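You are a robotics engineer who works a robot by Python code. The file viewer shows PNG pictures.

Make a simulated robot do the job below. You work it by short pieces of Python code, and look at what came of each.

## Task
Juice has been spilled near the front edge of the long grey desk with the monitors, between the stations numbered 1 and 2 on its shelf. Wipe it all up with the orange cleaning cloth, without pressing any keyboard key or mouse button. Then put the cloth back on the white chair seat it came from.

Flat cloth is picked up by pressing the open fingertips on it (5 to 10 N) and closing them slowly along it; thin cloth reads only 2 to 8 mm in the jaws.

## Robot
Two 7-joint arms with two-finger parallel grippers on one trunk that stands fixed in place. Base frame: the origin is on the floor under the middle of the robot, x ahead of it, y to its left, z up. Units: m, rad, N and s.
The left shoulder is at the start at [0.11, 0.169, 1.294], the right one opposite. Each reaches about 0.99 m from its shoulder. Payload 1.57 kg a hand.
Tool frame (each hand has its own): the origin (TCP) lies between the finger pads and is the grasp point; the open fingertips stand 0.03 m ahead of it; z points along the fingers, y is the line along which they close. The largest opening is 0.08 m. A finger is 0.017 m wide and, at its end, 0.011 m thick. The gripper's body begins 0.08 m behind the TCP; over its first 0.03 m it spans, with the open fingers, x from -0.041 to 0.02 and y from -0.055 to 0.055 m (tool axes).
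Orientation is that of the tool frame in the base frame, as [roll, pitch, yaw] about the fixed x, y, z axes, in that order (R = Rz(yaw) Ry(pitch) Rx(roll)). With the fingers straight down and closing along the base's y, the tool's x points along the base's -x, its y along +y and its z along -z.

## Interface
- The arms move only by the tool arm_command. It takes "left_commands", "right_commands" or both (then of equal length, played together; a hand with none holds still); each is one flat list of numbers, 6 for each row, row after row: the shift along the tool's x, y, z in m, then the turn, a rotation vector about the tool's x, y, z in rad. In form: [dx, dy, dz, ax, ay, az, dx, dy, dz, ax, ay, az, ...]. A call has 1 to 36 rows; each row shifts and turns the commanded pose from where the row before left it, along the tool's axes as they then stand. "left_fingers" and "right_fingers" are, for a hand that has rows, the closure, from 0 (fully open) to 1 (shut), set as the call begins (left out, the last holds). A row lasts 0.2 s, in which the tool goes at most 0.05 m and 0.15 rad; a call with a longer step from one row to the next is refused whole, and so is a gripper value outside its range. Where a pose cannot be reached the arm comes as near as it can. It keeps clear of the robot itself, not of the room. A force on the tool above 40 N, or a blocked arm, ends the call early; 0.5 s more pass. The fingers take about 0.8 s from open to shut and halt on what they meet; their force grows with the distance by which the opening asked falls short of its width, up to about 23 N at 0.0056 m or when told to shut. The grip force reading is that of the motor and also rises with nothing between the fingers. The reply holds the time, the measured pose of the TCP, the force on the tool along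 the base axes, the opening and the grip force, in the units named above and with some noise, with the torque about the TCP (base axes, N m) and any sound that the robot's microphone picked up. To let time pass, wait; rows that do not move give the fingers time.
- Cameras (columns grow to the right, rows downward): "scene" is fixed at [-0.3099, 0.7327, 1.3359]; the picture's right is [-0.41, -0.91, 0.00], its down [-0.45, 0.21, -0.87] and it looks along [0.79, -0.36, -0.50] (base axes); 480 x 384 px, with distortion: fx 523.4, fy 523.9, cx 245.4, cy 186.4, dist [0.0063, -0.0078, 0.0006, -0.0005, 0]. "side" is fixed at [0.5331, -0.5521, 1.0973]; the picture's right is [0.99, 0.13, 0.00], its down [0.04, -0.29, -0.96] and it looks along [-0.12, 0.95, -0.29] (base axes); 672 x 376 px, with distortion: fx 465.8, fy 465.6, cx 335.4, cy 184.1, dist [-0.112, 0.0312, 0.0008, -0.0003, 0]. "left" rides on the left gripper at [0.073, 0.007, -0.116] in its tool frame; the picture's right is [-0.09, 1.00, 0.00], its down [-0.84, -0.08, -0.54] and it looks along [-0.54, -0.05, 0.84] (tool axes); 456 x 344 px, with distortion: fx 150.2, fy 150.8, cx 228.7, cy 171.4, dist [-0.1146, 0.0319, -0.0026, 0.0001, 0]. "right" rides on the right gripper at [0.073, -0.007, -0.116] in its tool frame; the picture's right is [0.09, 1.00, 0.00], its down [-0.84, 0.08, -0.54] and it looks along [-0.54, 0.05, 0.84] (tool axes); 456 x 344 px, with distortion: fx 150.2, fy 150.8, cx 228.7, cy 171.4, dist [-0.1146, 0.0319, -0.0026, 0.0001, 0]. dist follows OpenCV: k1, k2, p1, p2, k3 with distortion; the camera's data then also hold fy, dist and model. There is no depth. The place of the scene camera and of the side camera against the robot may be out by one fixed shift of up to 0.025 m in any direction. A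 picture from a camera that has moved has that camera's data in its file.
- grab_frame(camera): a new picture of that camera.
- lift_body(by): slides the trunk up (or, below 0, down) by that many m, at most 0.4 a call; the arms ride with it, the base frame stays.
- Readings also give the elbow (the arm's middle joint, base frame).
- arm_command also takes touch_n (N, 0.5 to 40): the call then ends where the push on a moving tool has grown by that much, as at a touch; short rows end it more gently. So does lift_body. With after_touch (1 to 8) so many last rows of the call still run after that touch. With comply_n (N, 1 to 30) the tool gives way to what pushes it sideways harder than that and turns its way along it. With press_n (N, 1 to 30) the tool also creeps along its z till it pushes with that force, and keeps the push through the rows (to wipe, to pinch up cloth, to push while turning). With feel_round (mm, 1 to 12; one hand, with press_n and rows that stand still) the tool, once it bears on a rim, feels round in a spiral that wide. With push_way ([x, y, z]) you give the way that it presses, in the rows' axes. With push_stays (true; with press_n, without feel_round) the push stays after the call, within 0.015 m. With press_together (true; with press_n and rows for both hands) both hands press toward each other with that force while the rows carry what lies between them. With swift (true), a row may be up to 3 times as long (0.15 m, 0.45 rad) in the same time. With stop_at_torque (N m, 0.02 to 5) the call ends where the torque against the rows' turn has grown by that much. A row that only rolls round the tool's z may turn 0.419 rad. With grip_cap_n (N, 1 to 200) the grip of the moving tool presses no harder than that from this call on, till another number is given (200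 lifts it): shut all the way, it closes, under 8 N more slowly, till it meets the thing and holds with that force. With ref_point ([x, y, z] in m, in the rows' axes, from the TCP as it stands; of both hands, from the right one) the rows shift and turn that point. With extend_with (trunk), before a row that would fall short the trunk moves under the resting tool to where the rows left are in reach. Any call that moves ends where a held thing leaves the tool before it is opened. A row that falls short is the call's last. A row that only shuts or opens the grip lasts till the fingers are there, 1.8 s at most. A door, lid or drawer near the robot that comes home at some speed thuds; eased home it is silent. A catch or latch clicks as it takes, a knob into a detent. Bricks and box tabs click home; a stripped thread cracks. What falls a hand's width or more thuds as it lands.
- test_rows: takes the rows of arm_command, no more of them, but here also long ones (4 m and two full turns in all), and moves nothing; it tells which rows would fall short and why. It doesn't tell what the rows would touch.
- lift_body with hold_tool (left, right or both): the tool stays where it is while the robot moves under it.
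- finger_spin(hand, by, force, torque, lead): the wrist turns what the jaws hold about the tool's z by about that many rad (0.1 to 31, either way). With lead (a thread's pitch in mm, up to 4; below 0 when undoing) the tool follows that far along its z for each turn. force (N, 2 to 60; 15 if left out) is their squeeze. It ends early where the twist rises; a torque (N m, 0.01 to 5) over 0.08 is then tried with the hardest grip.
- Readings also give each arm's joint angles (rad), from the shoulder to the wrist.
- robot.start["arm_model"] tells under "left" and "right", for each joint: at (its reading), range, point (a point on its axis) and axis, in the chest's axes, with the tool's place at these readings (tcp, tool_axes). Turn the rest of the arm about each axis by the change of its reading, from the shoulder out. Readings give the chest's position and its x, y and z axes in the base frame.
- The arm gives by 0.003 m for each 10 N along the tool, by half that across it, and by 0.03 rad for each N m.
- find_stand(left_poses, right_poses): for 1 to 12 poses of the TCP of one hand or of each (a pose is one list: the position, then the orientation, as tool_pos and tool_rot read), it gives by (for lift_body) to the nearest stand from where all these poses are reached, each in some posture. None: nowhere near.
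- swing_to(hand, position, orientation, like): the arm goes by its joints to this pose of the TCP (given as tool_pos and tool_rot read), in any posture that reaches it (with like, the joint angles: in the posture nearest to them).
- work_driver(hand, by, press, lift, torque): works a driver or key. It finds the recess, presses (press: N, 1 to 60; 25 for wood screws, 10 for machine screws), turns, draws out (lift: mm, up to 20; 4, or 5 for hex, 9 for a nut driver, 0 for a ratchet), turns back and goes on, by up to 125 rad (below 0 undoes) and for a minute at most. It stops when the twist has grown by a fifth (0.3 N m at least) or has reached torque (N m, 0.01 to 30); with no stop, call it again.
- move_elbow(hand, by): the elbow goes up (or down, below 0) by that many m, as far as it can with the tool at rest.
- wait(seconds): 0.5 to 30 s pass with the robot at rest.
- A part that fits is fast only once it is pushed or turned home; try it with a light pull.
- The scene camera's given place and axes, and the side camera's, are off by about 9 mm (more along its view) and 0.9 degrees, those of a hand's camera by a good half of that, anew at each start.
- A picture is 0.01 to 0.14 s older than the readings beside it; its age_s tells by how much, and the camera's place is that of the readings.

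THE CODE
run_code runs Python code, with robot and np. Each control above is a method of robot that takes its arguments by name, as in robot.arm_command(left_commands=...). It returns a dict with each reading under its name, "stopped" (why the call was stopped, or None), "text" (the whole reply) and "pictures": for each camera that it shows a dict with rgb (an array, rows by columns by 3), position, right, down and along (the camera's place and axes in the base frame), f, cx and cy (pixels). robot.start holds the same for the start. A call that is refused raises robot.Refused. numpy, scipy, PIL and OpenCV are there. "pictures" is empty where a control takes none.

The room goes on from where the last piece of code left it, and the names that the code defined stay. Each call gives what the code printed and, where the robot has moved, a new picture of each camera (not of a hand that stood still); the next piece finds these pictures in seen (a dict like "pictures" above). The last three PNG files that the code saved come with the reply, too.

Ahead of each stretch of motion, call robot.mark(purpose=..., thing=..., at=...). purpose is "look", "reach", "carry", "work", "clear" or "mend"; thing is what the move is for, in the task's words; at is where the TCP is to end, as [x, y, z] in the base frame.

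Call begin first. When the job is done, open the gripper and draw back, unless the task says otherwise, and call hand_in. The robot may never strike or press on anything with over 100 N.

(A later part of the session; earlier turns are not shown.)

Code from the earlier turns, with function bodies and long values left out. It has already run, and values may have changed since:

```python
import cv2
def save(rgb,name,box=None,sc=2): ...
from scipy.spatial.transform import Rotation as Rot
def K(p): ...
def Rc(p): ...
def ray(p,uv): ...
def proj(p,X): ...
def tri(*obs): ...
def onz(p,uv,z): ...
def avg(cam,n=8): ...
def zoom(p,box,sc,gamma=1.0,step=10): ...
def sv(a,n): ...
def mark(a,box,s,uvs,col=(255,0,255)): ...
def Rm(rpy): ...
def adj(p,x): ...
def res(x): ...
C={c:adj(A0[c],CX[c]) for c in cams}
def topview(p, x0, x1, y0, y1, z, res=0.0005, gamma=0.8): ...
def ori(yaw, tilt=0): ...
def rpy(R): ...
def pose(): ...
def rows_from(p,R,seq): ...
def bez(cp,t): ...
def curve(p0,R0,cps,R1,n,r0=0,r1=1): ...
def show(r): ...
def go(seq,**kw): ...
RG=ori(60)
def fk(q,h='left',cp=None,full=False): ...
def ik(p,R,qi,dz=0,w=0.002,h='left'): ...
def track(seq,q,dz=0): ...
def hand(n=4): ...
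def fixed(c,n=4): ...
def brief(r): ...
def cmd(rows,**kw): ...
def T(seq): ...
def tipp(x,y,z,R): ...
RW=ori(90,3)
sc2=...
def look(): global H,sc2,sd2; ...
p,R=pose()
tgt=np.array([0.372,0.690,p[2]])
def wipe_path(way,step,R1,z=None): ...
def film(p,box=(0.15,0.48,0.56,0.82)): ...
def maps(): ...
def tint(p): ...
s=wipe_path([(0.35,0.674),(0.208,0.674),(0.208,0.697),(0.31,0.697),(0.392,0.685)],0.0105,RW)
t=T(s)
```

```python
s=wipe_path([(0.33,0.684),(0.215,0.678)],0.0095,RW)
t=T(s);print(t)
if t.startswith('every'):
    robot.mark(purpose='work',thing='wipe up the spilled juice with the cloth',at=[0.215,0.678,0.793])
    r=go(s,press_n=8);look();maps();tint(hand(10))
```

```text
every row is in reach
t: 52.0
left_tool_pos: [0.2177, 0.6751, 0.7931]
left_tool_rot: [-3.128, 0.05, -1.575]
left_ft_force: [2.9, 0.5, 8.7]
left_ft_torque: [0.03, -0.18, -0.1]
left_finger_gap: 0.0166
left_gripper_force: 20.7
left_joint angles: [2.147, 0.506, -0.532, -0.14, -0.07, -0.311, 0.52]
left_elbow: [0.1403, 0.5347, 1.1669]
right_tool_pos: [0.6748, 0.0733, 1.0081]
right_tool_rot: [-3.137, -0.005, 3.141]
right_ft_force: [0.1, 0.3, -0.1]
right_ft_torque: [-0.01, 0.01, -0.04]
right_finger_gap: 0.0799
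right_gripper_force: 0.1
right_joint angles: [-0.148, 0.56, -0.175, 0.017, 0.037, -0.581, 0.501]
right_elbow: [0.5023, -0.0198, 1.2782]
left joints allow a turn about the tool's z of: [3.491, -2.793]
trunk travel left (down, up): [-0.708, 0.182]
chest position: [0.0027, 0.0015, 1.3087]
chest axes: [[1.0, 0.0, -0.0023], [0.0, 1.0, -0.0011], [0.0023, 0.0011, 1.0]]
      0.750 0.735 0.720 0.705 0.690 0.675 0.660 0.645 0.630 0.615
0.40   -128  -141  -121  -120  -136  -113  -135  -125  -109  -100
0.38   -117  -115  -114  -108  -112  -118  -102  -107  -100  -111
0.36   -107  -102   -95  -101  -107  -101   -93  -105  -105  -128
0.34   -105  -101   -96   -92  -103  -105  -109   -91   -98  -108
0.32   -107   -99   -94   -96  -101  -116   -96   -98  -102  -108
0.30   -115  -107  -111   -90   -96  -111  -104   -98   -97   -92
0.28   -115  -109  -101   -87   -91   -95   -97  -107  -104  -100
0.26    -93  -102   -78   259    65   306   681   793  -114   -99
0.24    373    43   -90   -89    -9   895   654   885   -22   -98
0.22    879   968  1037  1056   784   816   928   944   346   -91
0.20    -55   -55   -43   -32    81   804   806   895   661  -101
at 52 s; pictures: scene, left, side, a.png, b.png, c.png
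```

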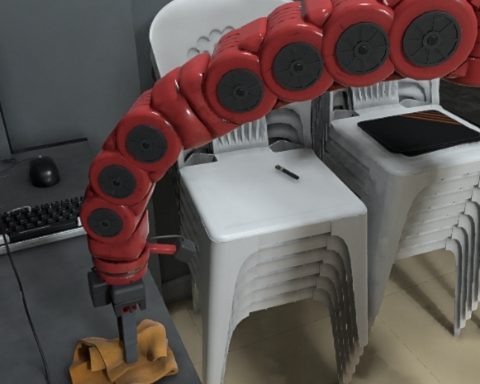

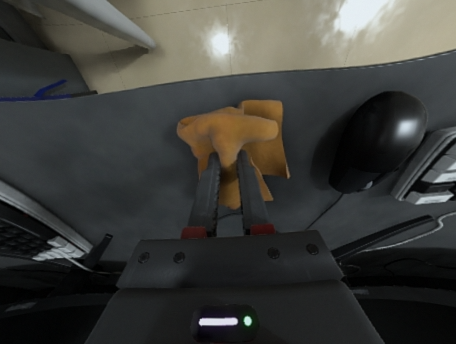

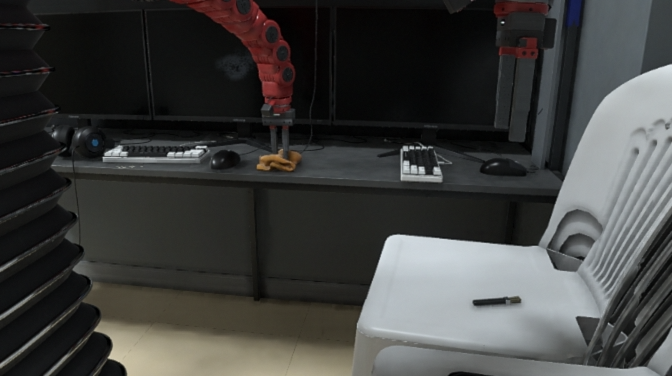

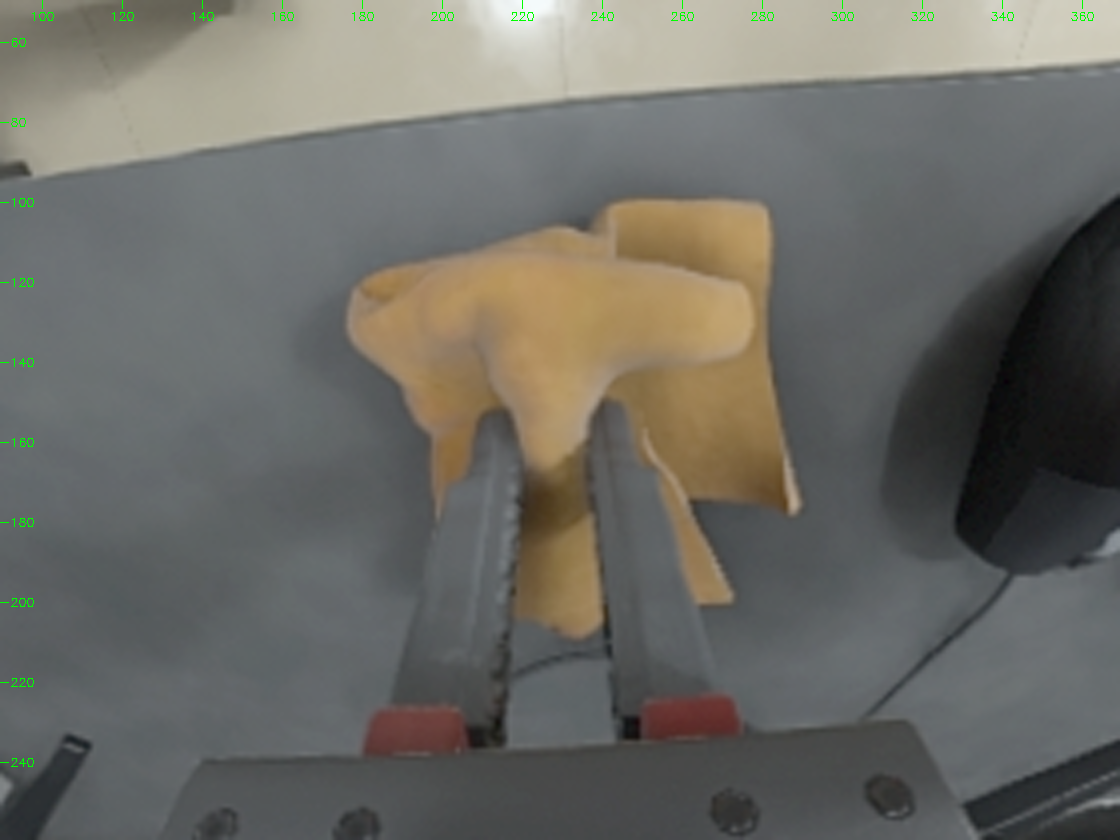

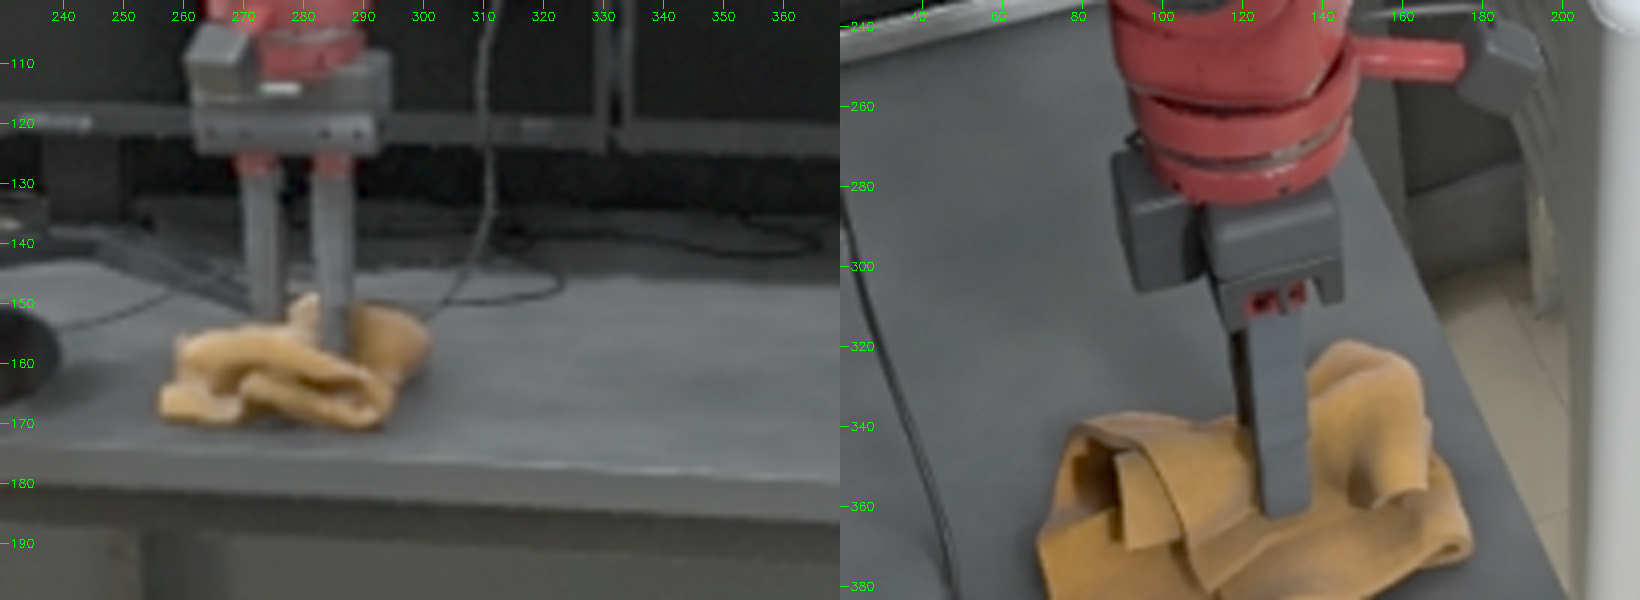

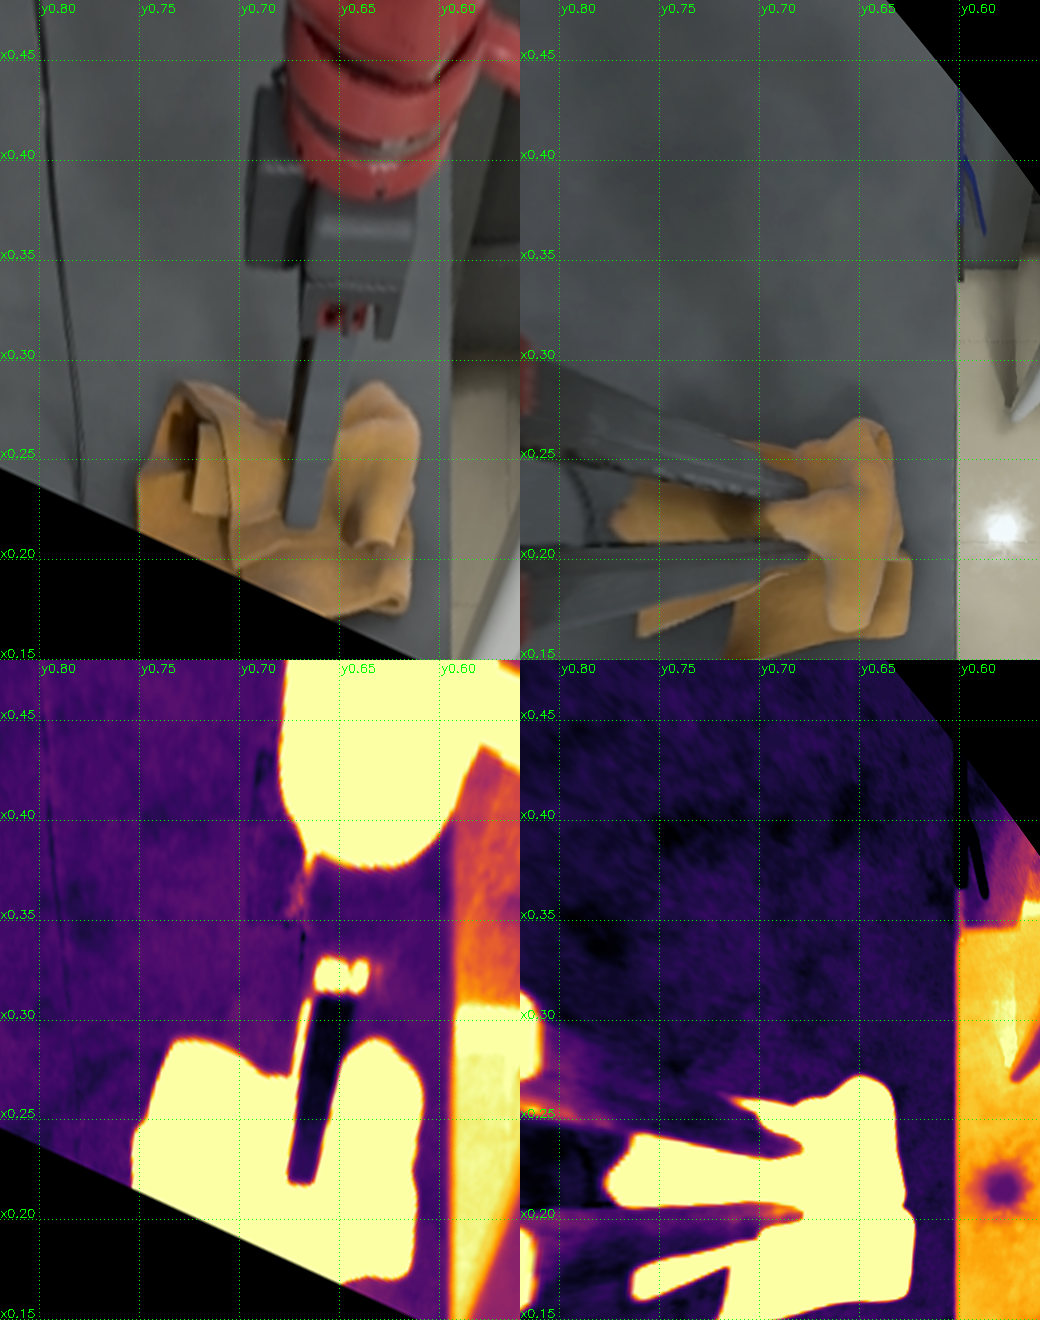

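```python
s=wipe_path([(0.23,0.694),(0.31,0.694),(0.375,0.683)],0.0095,RW)
t=T(s);print(t)
if t.startswith('every'):
    robot.mark(purpose='work',thing='wipe up the spilled juice with the cloth',at=[0.375,0.683,0.793])
    r=go(s,press_n=8);look();maps();tint(hand(10))
p,R=pose()
sb=curve(p,R,[(0.38,0.675,0.93),(0.48,0.55,0.91),(0.60,0.37,0.90),(0.605,0.305,0.87)],RG,16,0.2,0.9)
print(T(sb));print(np.array([a for a,b in sb]).round(3))
print(T(sb+[(np.array([0.612,0.30,z]),RG) for z in (0.82,0.79,0.76,0.74,0.72,0.71)]))
```

```text
every row is in reach
t: 56.2
left_tool_pos: [0.3722, 0.6874, 0.7936]
left_tool_rot: [3.132, 0.048, -1.569]
left_ft_force: [-4.1, 0.8, 8.1]
left_ft_torque: [-0.01, 0.09, -0.08]
left_finger_gap: 0.0163
left_gripper_force: 20.8
left_joint angles: [1.421, 0.414, -0.216, 0.021, -0.175, -0.44, 0.602]
left_elbow: [0.2742, 0.5232, 1.1184]
right_tool_pos: [0.6745, 0.0737, 1.0083]
right_tool_rot: [-3.137, -0.003, 3.141]
right_ft_force: [0.1, 0.3, 0.2]
right_ft_torque: [0.02, 0.01, 0.01]
right_finger_gap: 0.0799
right_gripper_force: 0.1
right_joint angles: [-0.148, 0.56, -0.175, 0.017, 0.037, -0.581, 0.503]
right_elbow: [0.5023, -0.0198, 1.2782]
left joints allow a turn about the tool's z of: [3.491, -2.618]
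trunk travel left (down, up): [-0.708, 0.182]
chest position: [0.0023, 0.0016, 1.3087]
chest axes: [[1.0, 0.0001, -0.002], [-0.0001, 1.0, -0.0011], [0.002, 0.0011, 1.0]]
      0.750 0.735 0.720 0.705 0.690 0.675 0.660 0.645 0.630 0.615
0.40   -132  -131  -106   636   925   813   844   645   -96   -95
0.38   1003   981  1229   664   739   934   984   673   -86  -103
0.36    342   158    76   112   438   837   976   730   -85   -94
0.34   -108   -40   405  1002  1036   773   838   966   -89   -89
0.32    842   141  1308  1148  1025   781   769   907   -75   -82
0.30   -106   547   299   -77   -82   -87   -68   -65   -74   -78
0.28   -125  -110   -99   -94   -99   -88   -92   -76   -80   -96
0.26   -115  -129   -98   -98   -96   -95   -84   -90   -98   -98
0.24    -97  -105  -109  -107   -93   -96   -92   -93   -96  -101
0.22   -100   -96  -103   -97   -97   -93  -100  -102   -97  -111
0.20   -109  -104  -104  -107  -103  -103  -102  -103  -103  -109
every row is in reach
[[0.373 0.686 0.804]
 [0.377 0.681 0.827]
 [0.389 0.665 0.858]
 [0.407 0.641 0.879]
 [0.427 0.614 0.891]
 [0.448 0.585 0.898]
 [0.469 0.555 0.902]
 [0.489 0.525 0.903]
 [0.509 0.495 0.902]
 [0.529 0.464 0.9  ]
 [0.548 0.433 0.897]
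 [0.566 0.402 0.893]
 [0.582 0.37  0.888]
 [0.597 0.337 0.881]
 [0.604 0.314 0.874]
 [0.605 0.305 0.87 ]]
every row is in reach
at 56 s; pictures: scene, left, side, a.png, b.png, c.png
```

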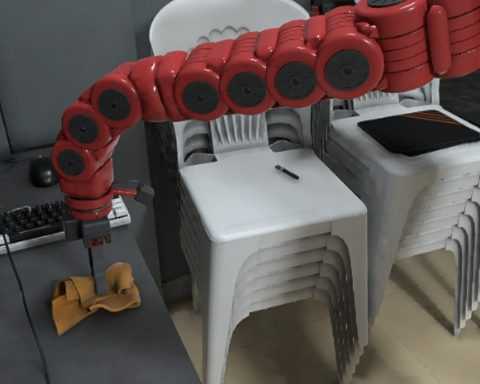

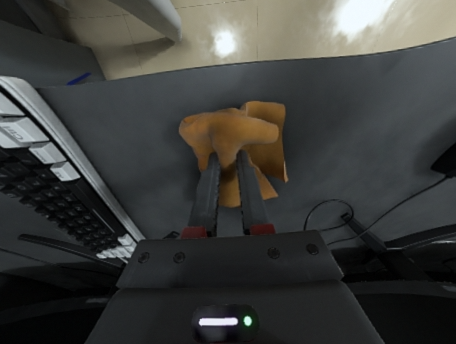

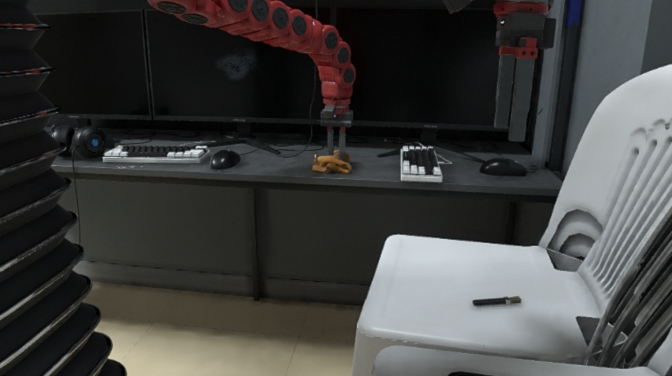

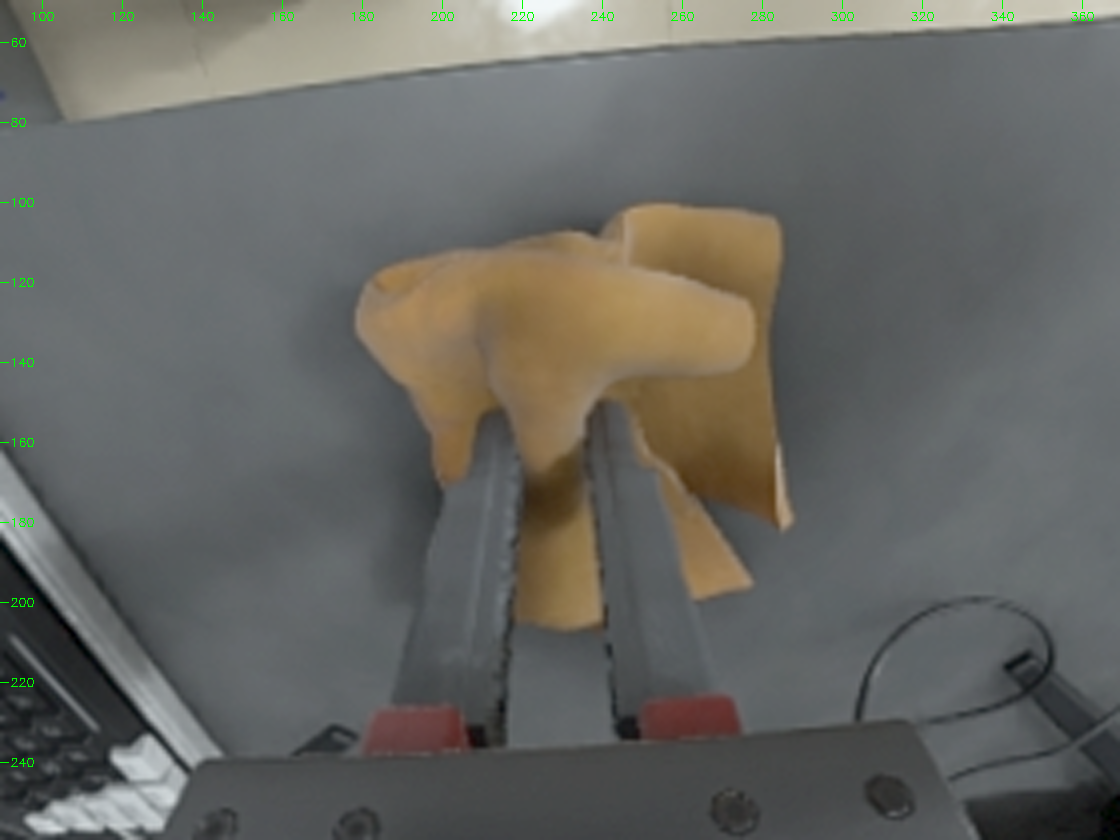

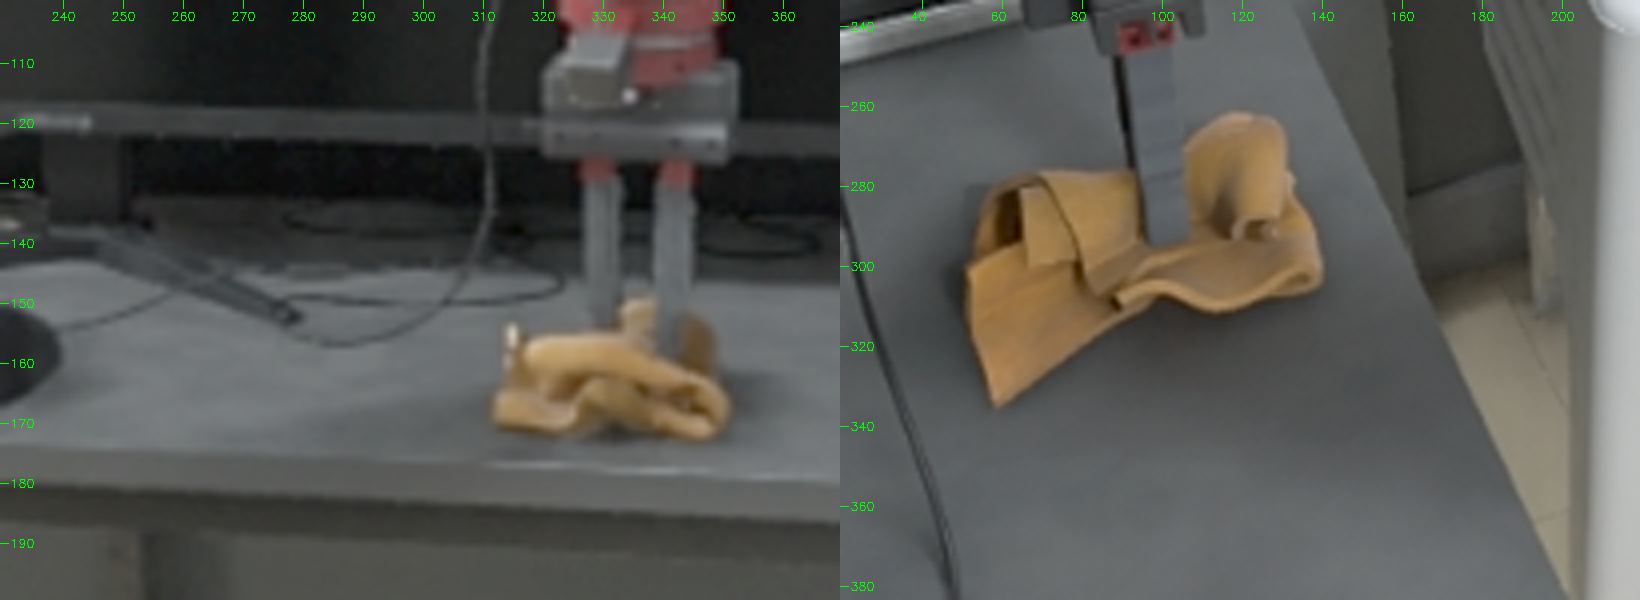

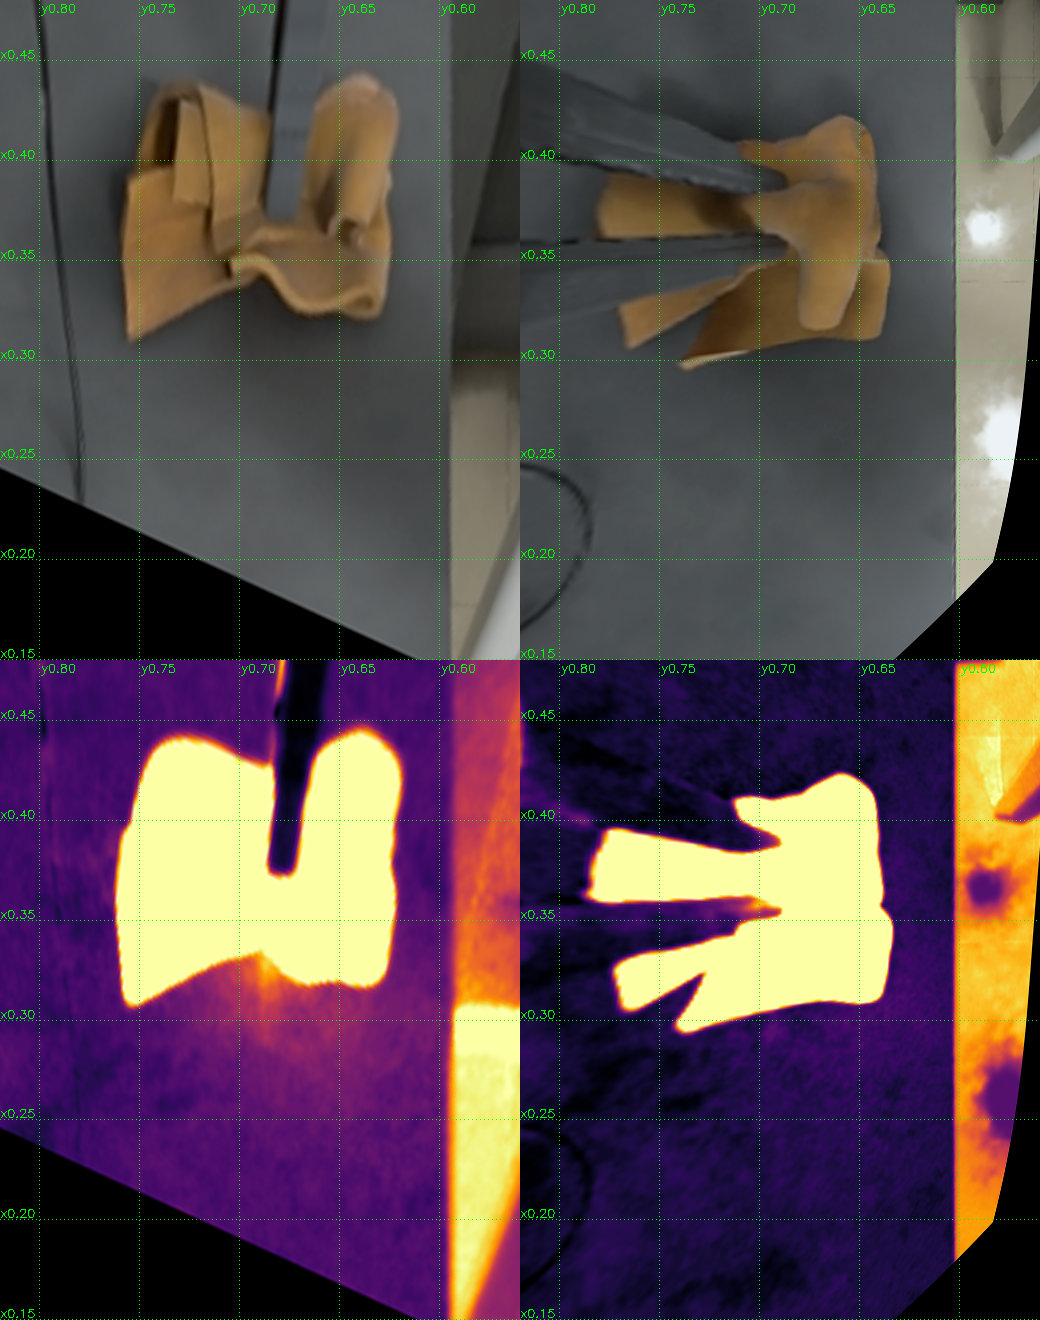

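```python
p,R=pose()
sb=curve(p,R,[(0.375,0.675,0.93),(0.47,0.56,0.93),(0.59,0.34,0.91),(0.598,0.308,0.79)],RG,18,0.2,0.85)
t=T(sb+[(np.array([0.62,0.295,z]),RG) for z in (0.74,0.72)]);print(t);print(np.array([a for a,b in sb]).round(3))
if t.startswith('every'):
    robot.mark(purpose='carry',thing='orange cleaning cloth back to the white chair seat',at=[0.62,0.295,0.725])
    r=go(sb)
    a=fixed('scene',16);b=(0.15,0.56,0.56,0.82)
    sv(np.hstack([topview(a,*b,0.753),film(a,b),film(C['scene'],b)]),'c.png');tint(a)
    sv(np.hstack([zoom(a,(185,120,305,245),6),zoom(fixed('side'),(372,165,492,290),6)]),'b.png')
```

```text
every row is in reach
[[0.373 0.686 0.803]
 [0.375 0.682 0.826]
 [0.384 0.668 0.855]
 [0.398 0.648 0.878]
 [0.415 0.622 0.893]
 [0.434 0.595 0.902]
 [0.452 0.567 0.907]
 [0.471 0.538 0.908]
 [0.489 0.509 0.907]
 [0.506 0.48  0.903]
 [0.523 0.451 0.897]
 [0.54  0.423 0.888]
 [0.556 0.395 0.877]
 [0.57  0.368 0.863]
 [0.583 0.342 0.844]
 [0.593 0.321 0.819]
 [0.597 0.311 0.799]
 [0.598 0.308 0.79 ]]
t: 60.3
left_tool_pos: [0.5994, 0.3025, 0.7837]
left_tool_rot: [3.138, -0.006, -2.094]
left_ft_force: [-0.3, -0.2, -0.8]
left_ft_torque: [-0.01, 0.04, 0.18]
left_finger_gap: 0.0163
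left_gripper_force: 20.4
left_joint angles: [0.96, 0.232, -0.482, 0.187, -0.684, -0.562, 0.74]
left_elbow: [0.4142, 0.2445, 1.0621]
right_tool_pos: [0.6765, 0.0729, 1.0077]
right_tool_rot: [-3.137, -0.005, 3.141]
right_ft_force: [-0.5, 0.2, 0.6]
right_ft_torque: [0.03, 0.0, 0.01]
right_finger_gap: 0.0799
right_gripper_force: 0.1
right_joint angles: [-0.141, 0.56, -0.18, 0.017, 0.037, -0.581, 0.506]
right_elbow: [0.5021, -0.0228, 1.2764]
left joints allow a turn about the tool's z of: [4.014, -2.269]
trunk travel left (down, up): [-0.708, 0.182]
chest position: [0.0031, 0.0022, 1.3079]
chest axes: [[1.0, 0.0, -0.0033], [0.0, 1.0, -0.0009], [0.0033, 0.0009, 1.0]]
      0.750 0.735 0.720 0.705 0.690 0.675 0.660 0.645 0.630 0.615
0.40    -76   -89   -81   -76   -79   -70   -73   -74   -72   -65
0.38    -69   -65   -60   -61   -67   -69   -57   -57   -58   -63
0.36    -64   -60   -56   -55   -61   -62   -59   -52   -65   -65
0.34    -57   -56   -54   -55   -55   -68   -65   -60   -54   -65
0.32    -64   -63   -55   -57   -60   -77   -62   -58   -55   -60
0.30    -67   -66   -68   -68   -61   -82   -60   -55   -63   -62
0.28    -78   -89   -80   -64   -70   -67   -64   -68   -66   -62
0.26    -74   -86   -69   -64   -65   -66   -68   -69   -79   -68
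0.24    -63   -69   -64   -67   -62   -62   -65   -66   -75   -72
0.22    -64   -56   -68   -62   -64   -72   -63   -71   -70   -71
0.20    -70   -58   -75   -69   -69   -70   -64   -66   -72   -84
at 60 s; pictures: scene, left, side, c.png, b.png
```

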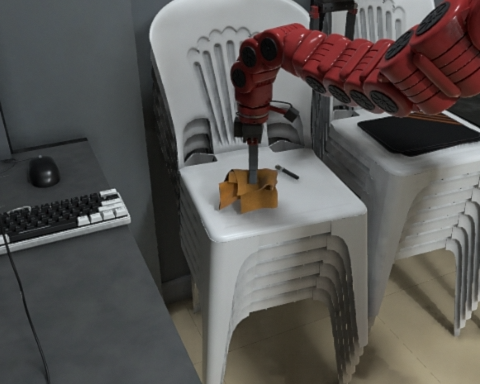

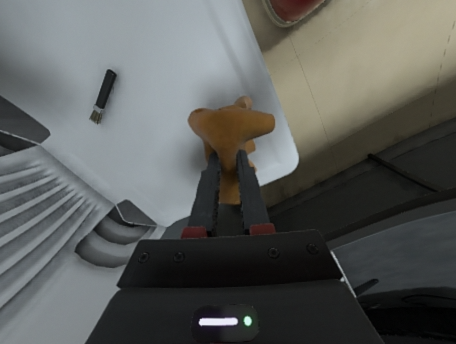

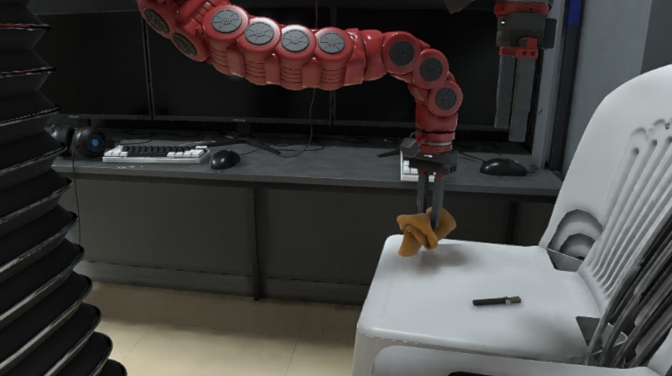

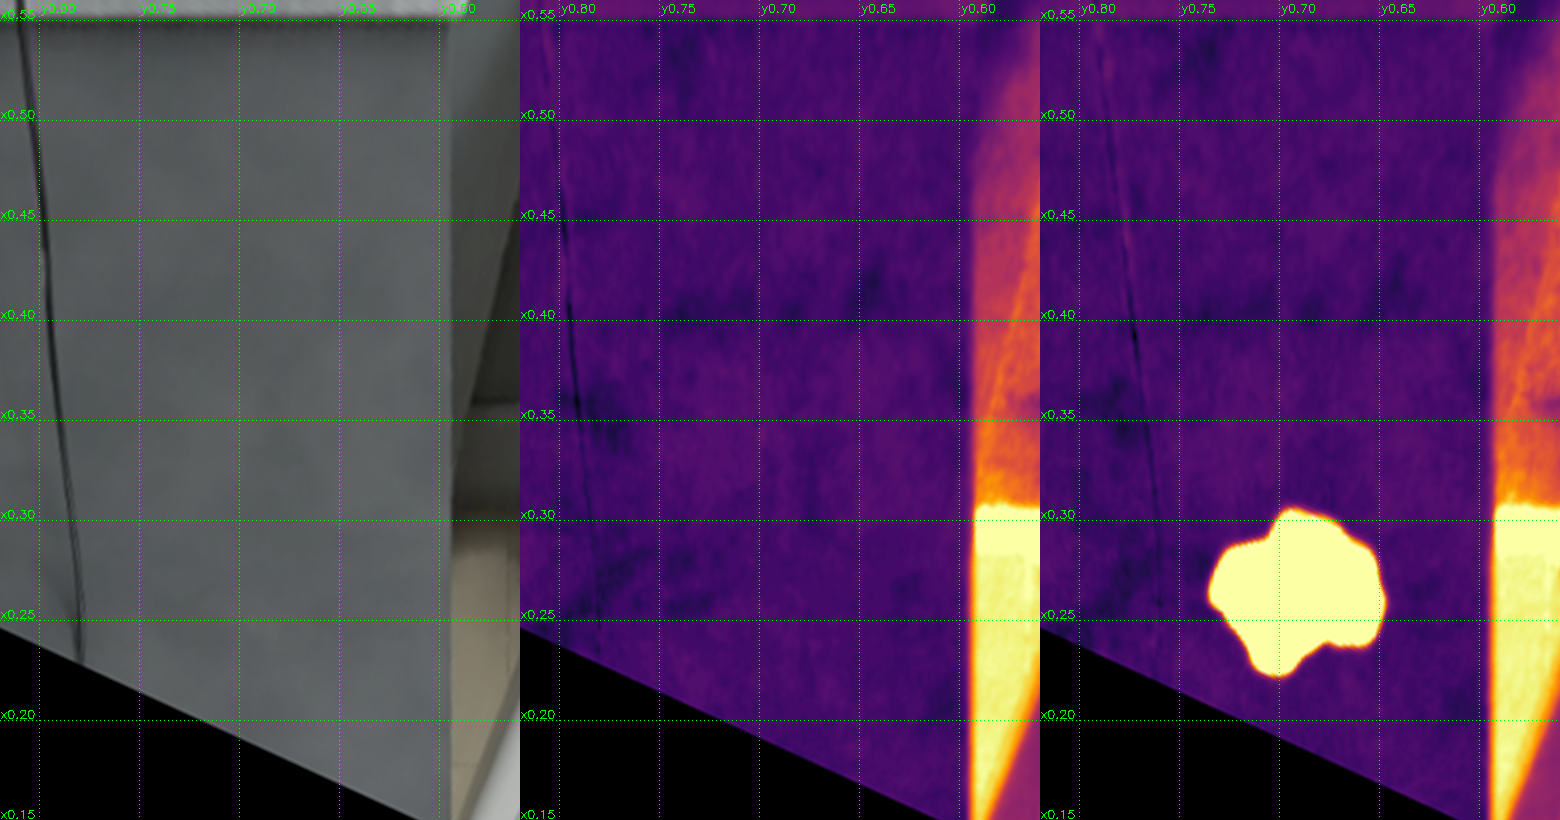

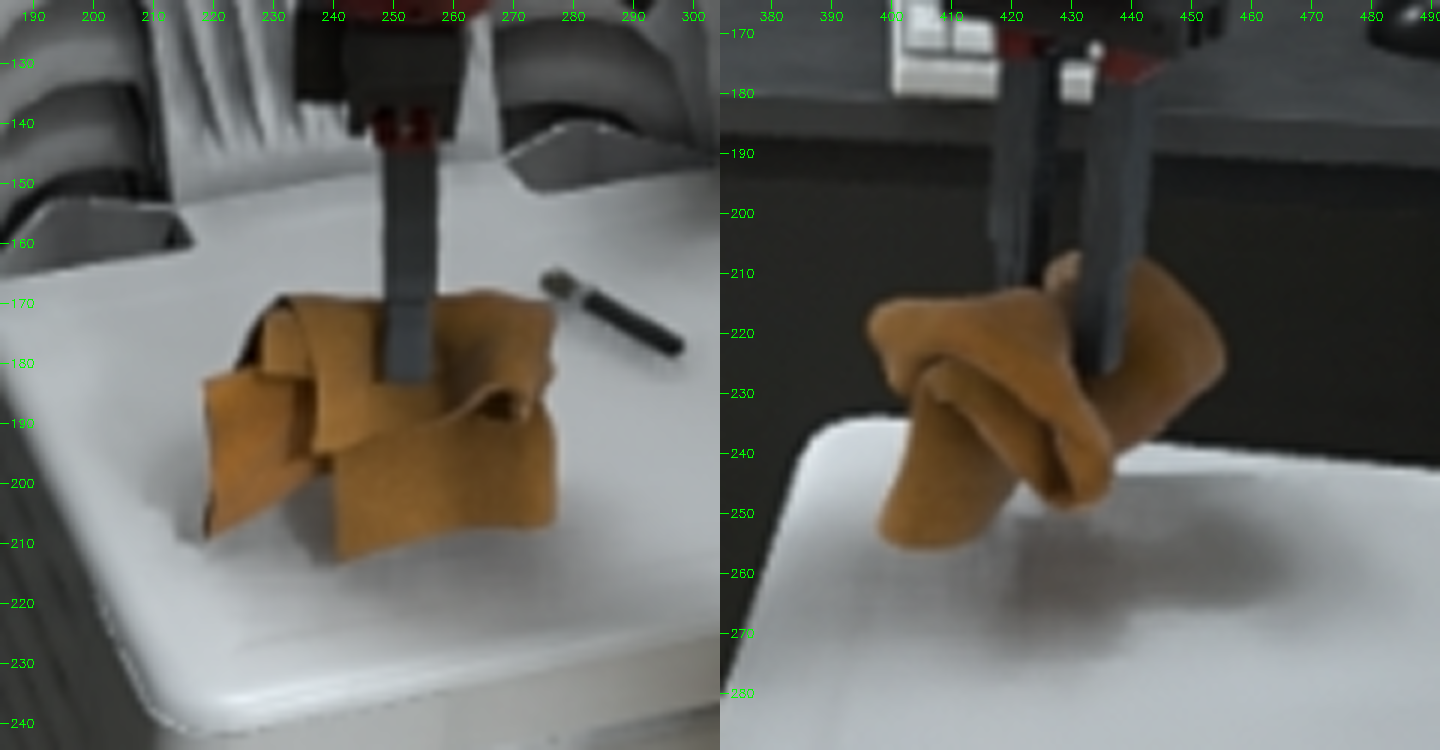

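```python
p,R=pose()
cp=[p,(0.603,0.302,0.76),(0.622,0.296,0.74),(0.622,0.296,0.722)]
s=[(bez(cp,t),RG) for t in np.linspace(0,1,15)[1:]]
t=T(s+[(np.array([0.622,0.296,z]),RG) for z in (0.76,0.8,0.84,0.88)]);print(t)
if t.startswith('every'):
    r=go(s,touch_n=3.5)
    if r['left_tool_pos'][2]<0.74:
        robot.mark(purpose='clear',thing='orange cleaning cloth',at=[0.622,0.296,0.88])
        cmd([0]*6*4,left_fingers=0.2)
        p,R=pose()
        r=go(curve(p,R,[(0.622,0.296,0.88)],RG,9),left_fingers=0.0)
    sv(np.hstack([zoom(fixed('scene'),(185,120,305,245),6),zoom(fixed('side'),(372,165,492,290),6)]),'b.png')
    sv(topview(hand(),0.46,0.8,0.1,0.48,0.69),'a.png')
```

```text
every row is in reach
t: 64.1
left_tool_pos: [0.6214, 0.2974, 0.7307]
left_tool_rot: [-3.136, 0.001, -2.098]
left_ft_force: [-0.6, -0.8, 1.6]
left_ft_torque: [0.03, 0.01, 0.13]
left_finger_gap: 0.0163
left_gripper_force: 20.7
left_joint angles: [0.787, 0.326, -0.332, 0.058, -0.36, -0.442, 0.92]
left_elbow: [0.441, 0.2738, 1.0636]
right_tool_pos: [0.6764, 0.073, 1.0077]
right_tool_rot: [-3.137, -0.005, 3.141]
right_ft_force: [-0.5, 0.0, 0.5]
right_ft_torque: [0.01, 0.01, -0.05]
right_finger_gap: 0.0799
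right_gripper_force: 0.1
right_joint angles: [-0.143, 0.56, -0.18, 0.017, 0.037, -0.581, 0.506]
right_elbow: [0.5021, -0.0228, 1.2764]
left joints allow a turn about the tool's z of: [3.84, -2.094]
trunk travel left (down, up): [-0.708, 0.182]
chest position: [0.003, 0.0023, 1.3079]
chest axes: [[1.0, 0.0, -0.0032], [0.0, 1.0, -0.001], [0.0032, 0.001, 1.0]]
stopped in row 14 (left hand): the force on the tool changed by as much as was asked; the commanded pose now lies on the row's line, as far along as the tool got
65.5 None [0.6207, 0.2971, 0.7292] [-3.138, -0.001, -2.099] F [0.1, 0.6, -0.2] T [0.01, -0.03, 0.08] gap 0.0638 0.0
t: 68.5
left_tool_pos: [0.6213, 0.2965, 0.8804]
left_tool_rot: [-3.137, 0.001, -2.096]
left_ft_force: [-0.4, -0.1, 0.7]
left_ft_torque: [0.02, -0.02, 0.04]
left_finger_gap: 0.0799
left_gripper_force: 0.1
left_joint angles: [0.958, 0.279, -0.552, 0.213, -0.691, -0.644, 0.77]
left_elbow: [0.4305, 0.2409, 1.1224]
right_tool_pos: [0.6765, 0.0729, 1.0077]
right_tool_rot: [-3.137, -0.005, 3.141]
right_ft_force: [-0.1, -0.6, -0.5]
right_ft_torque: [-0.01, 0.02, -0.01]
right_finger_gap: 0.0799
right_gripper_force: 0.0
right_joint angles: [-0.141, 0.56, -0.18, 0.017, 0.037, -0.581, 0.506]
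right_elbow: [0.5021, -0.0228, 1.2764]
left joints allow a turn about the tool's z of: [4.014, -2.269]
trunk travel left (down, up): [-0.708, 0.182]
chest position: [0.0032, 0.0022, 1.3078]
chest axes: [[1.0, 0.0, -0.0033], [0.0, 1.0, -0.0009], [0.0033, 0.0009, 1.0]]
at 69 s; pictures: scene, left, side, b.png, a.png
```

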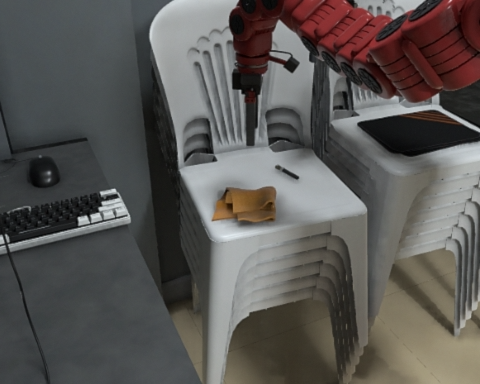

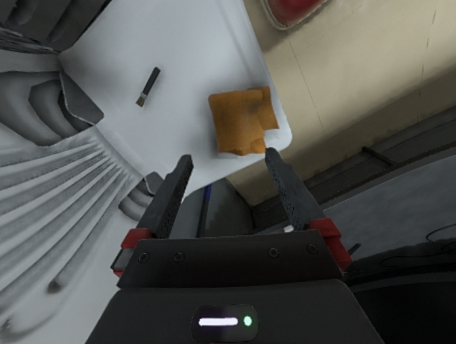

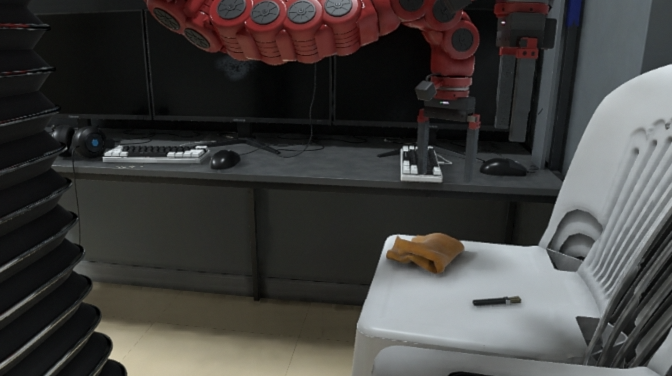

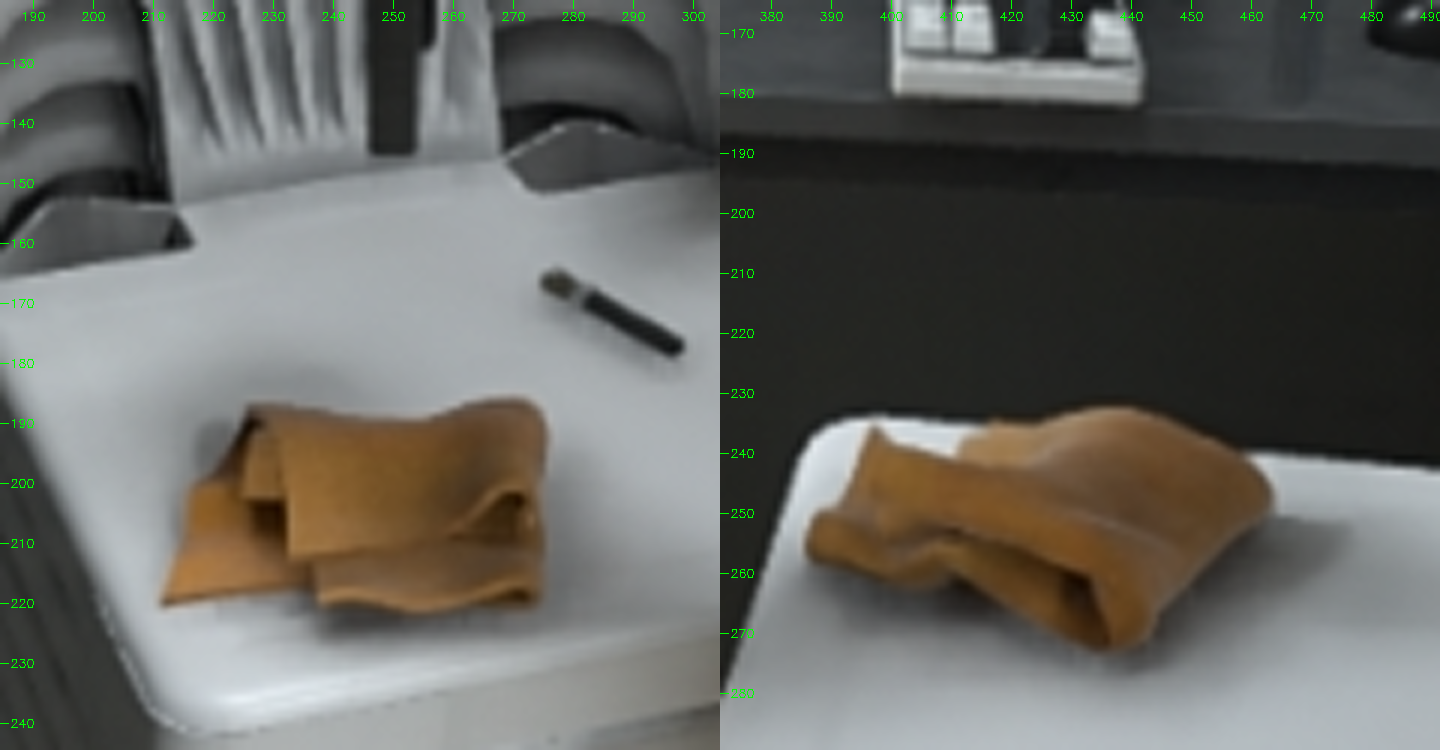

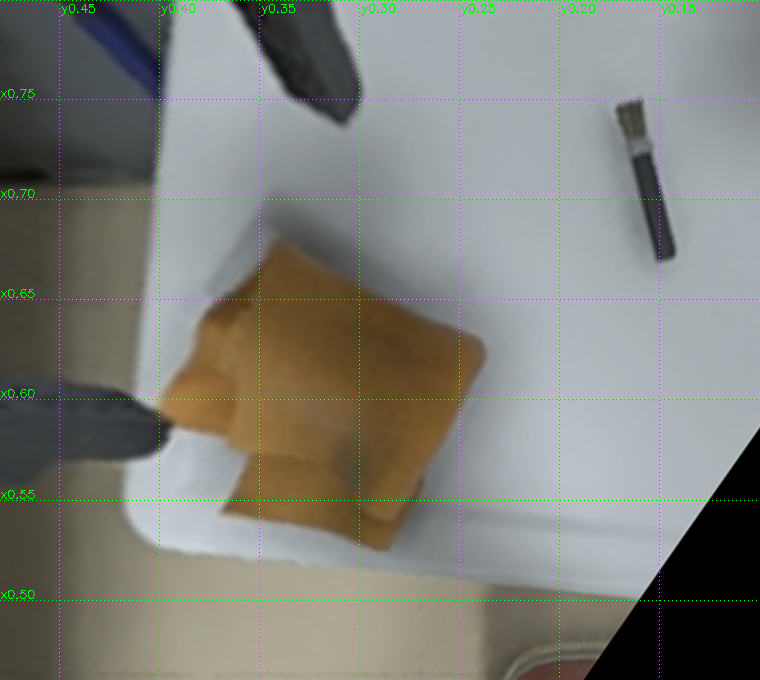

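Request:
hand_in()

```text
Handed in.
```

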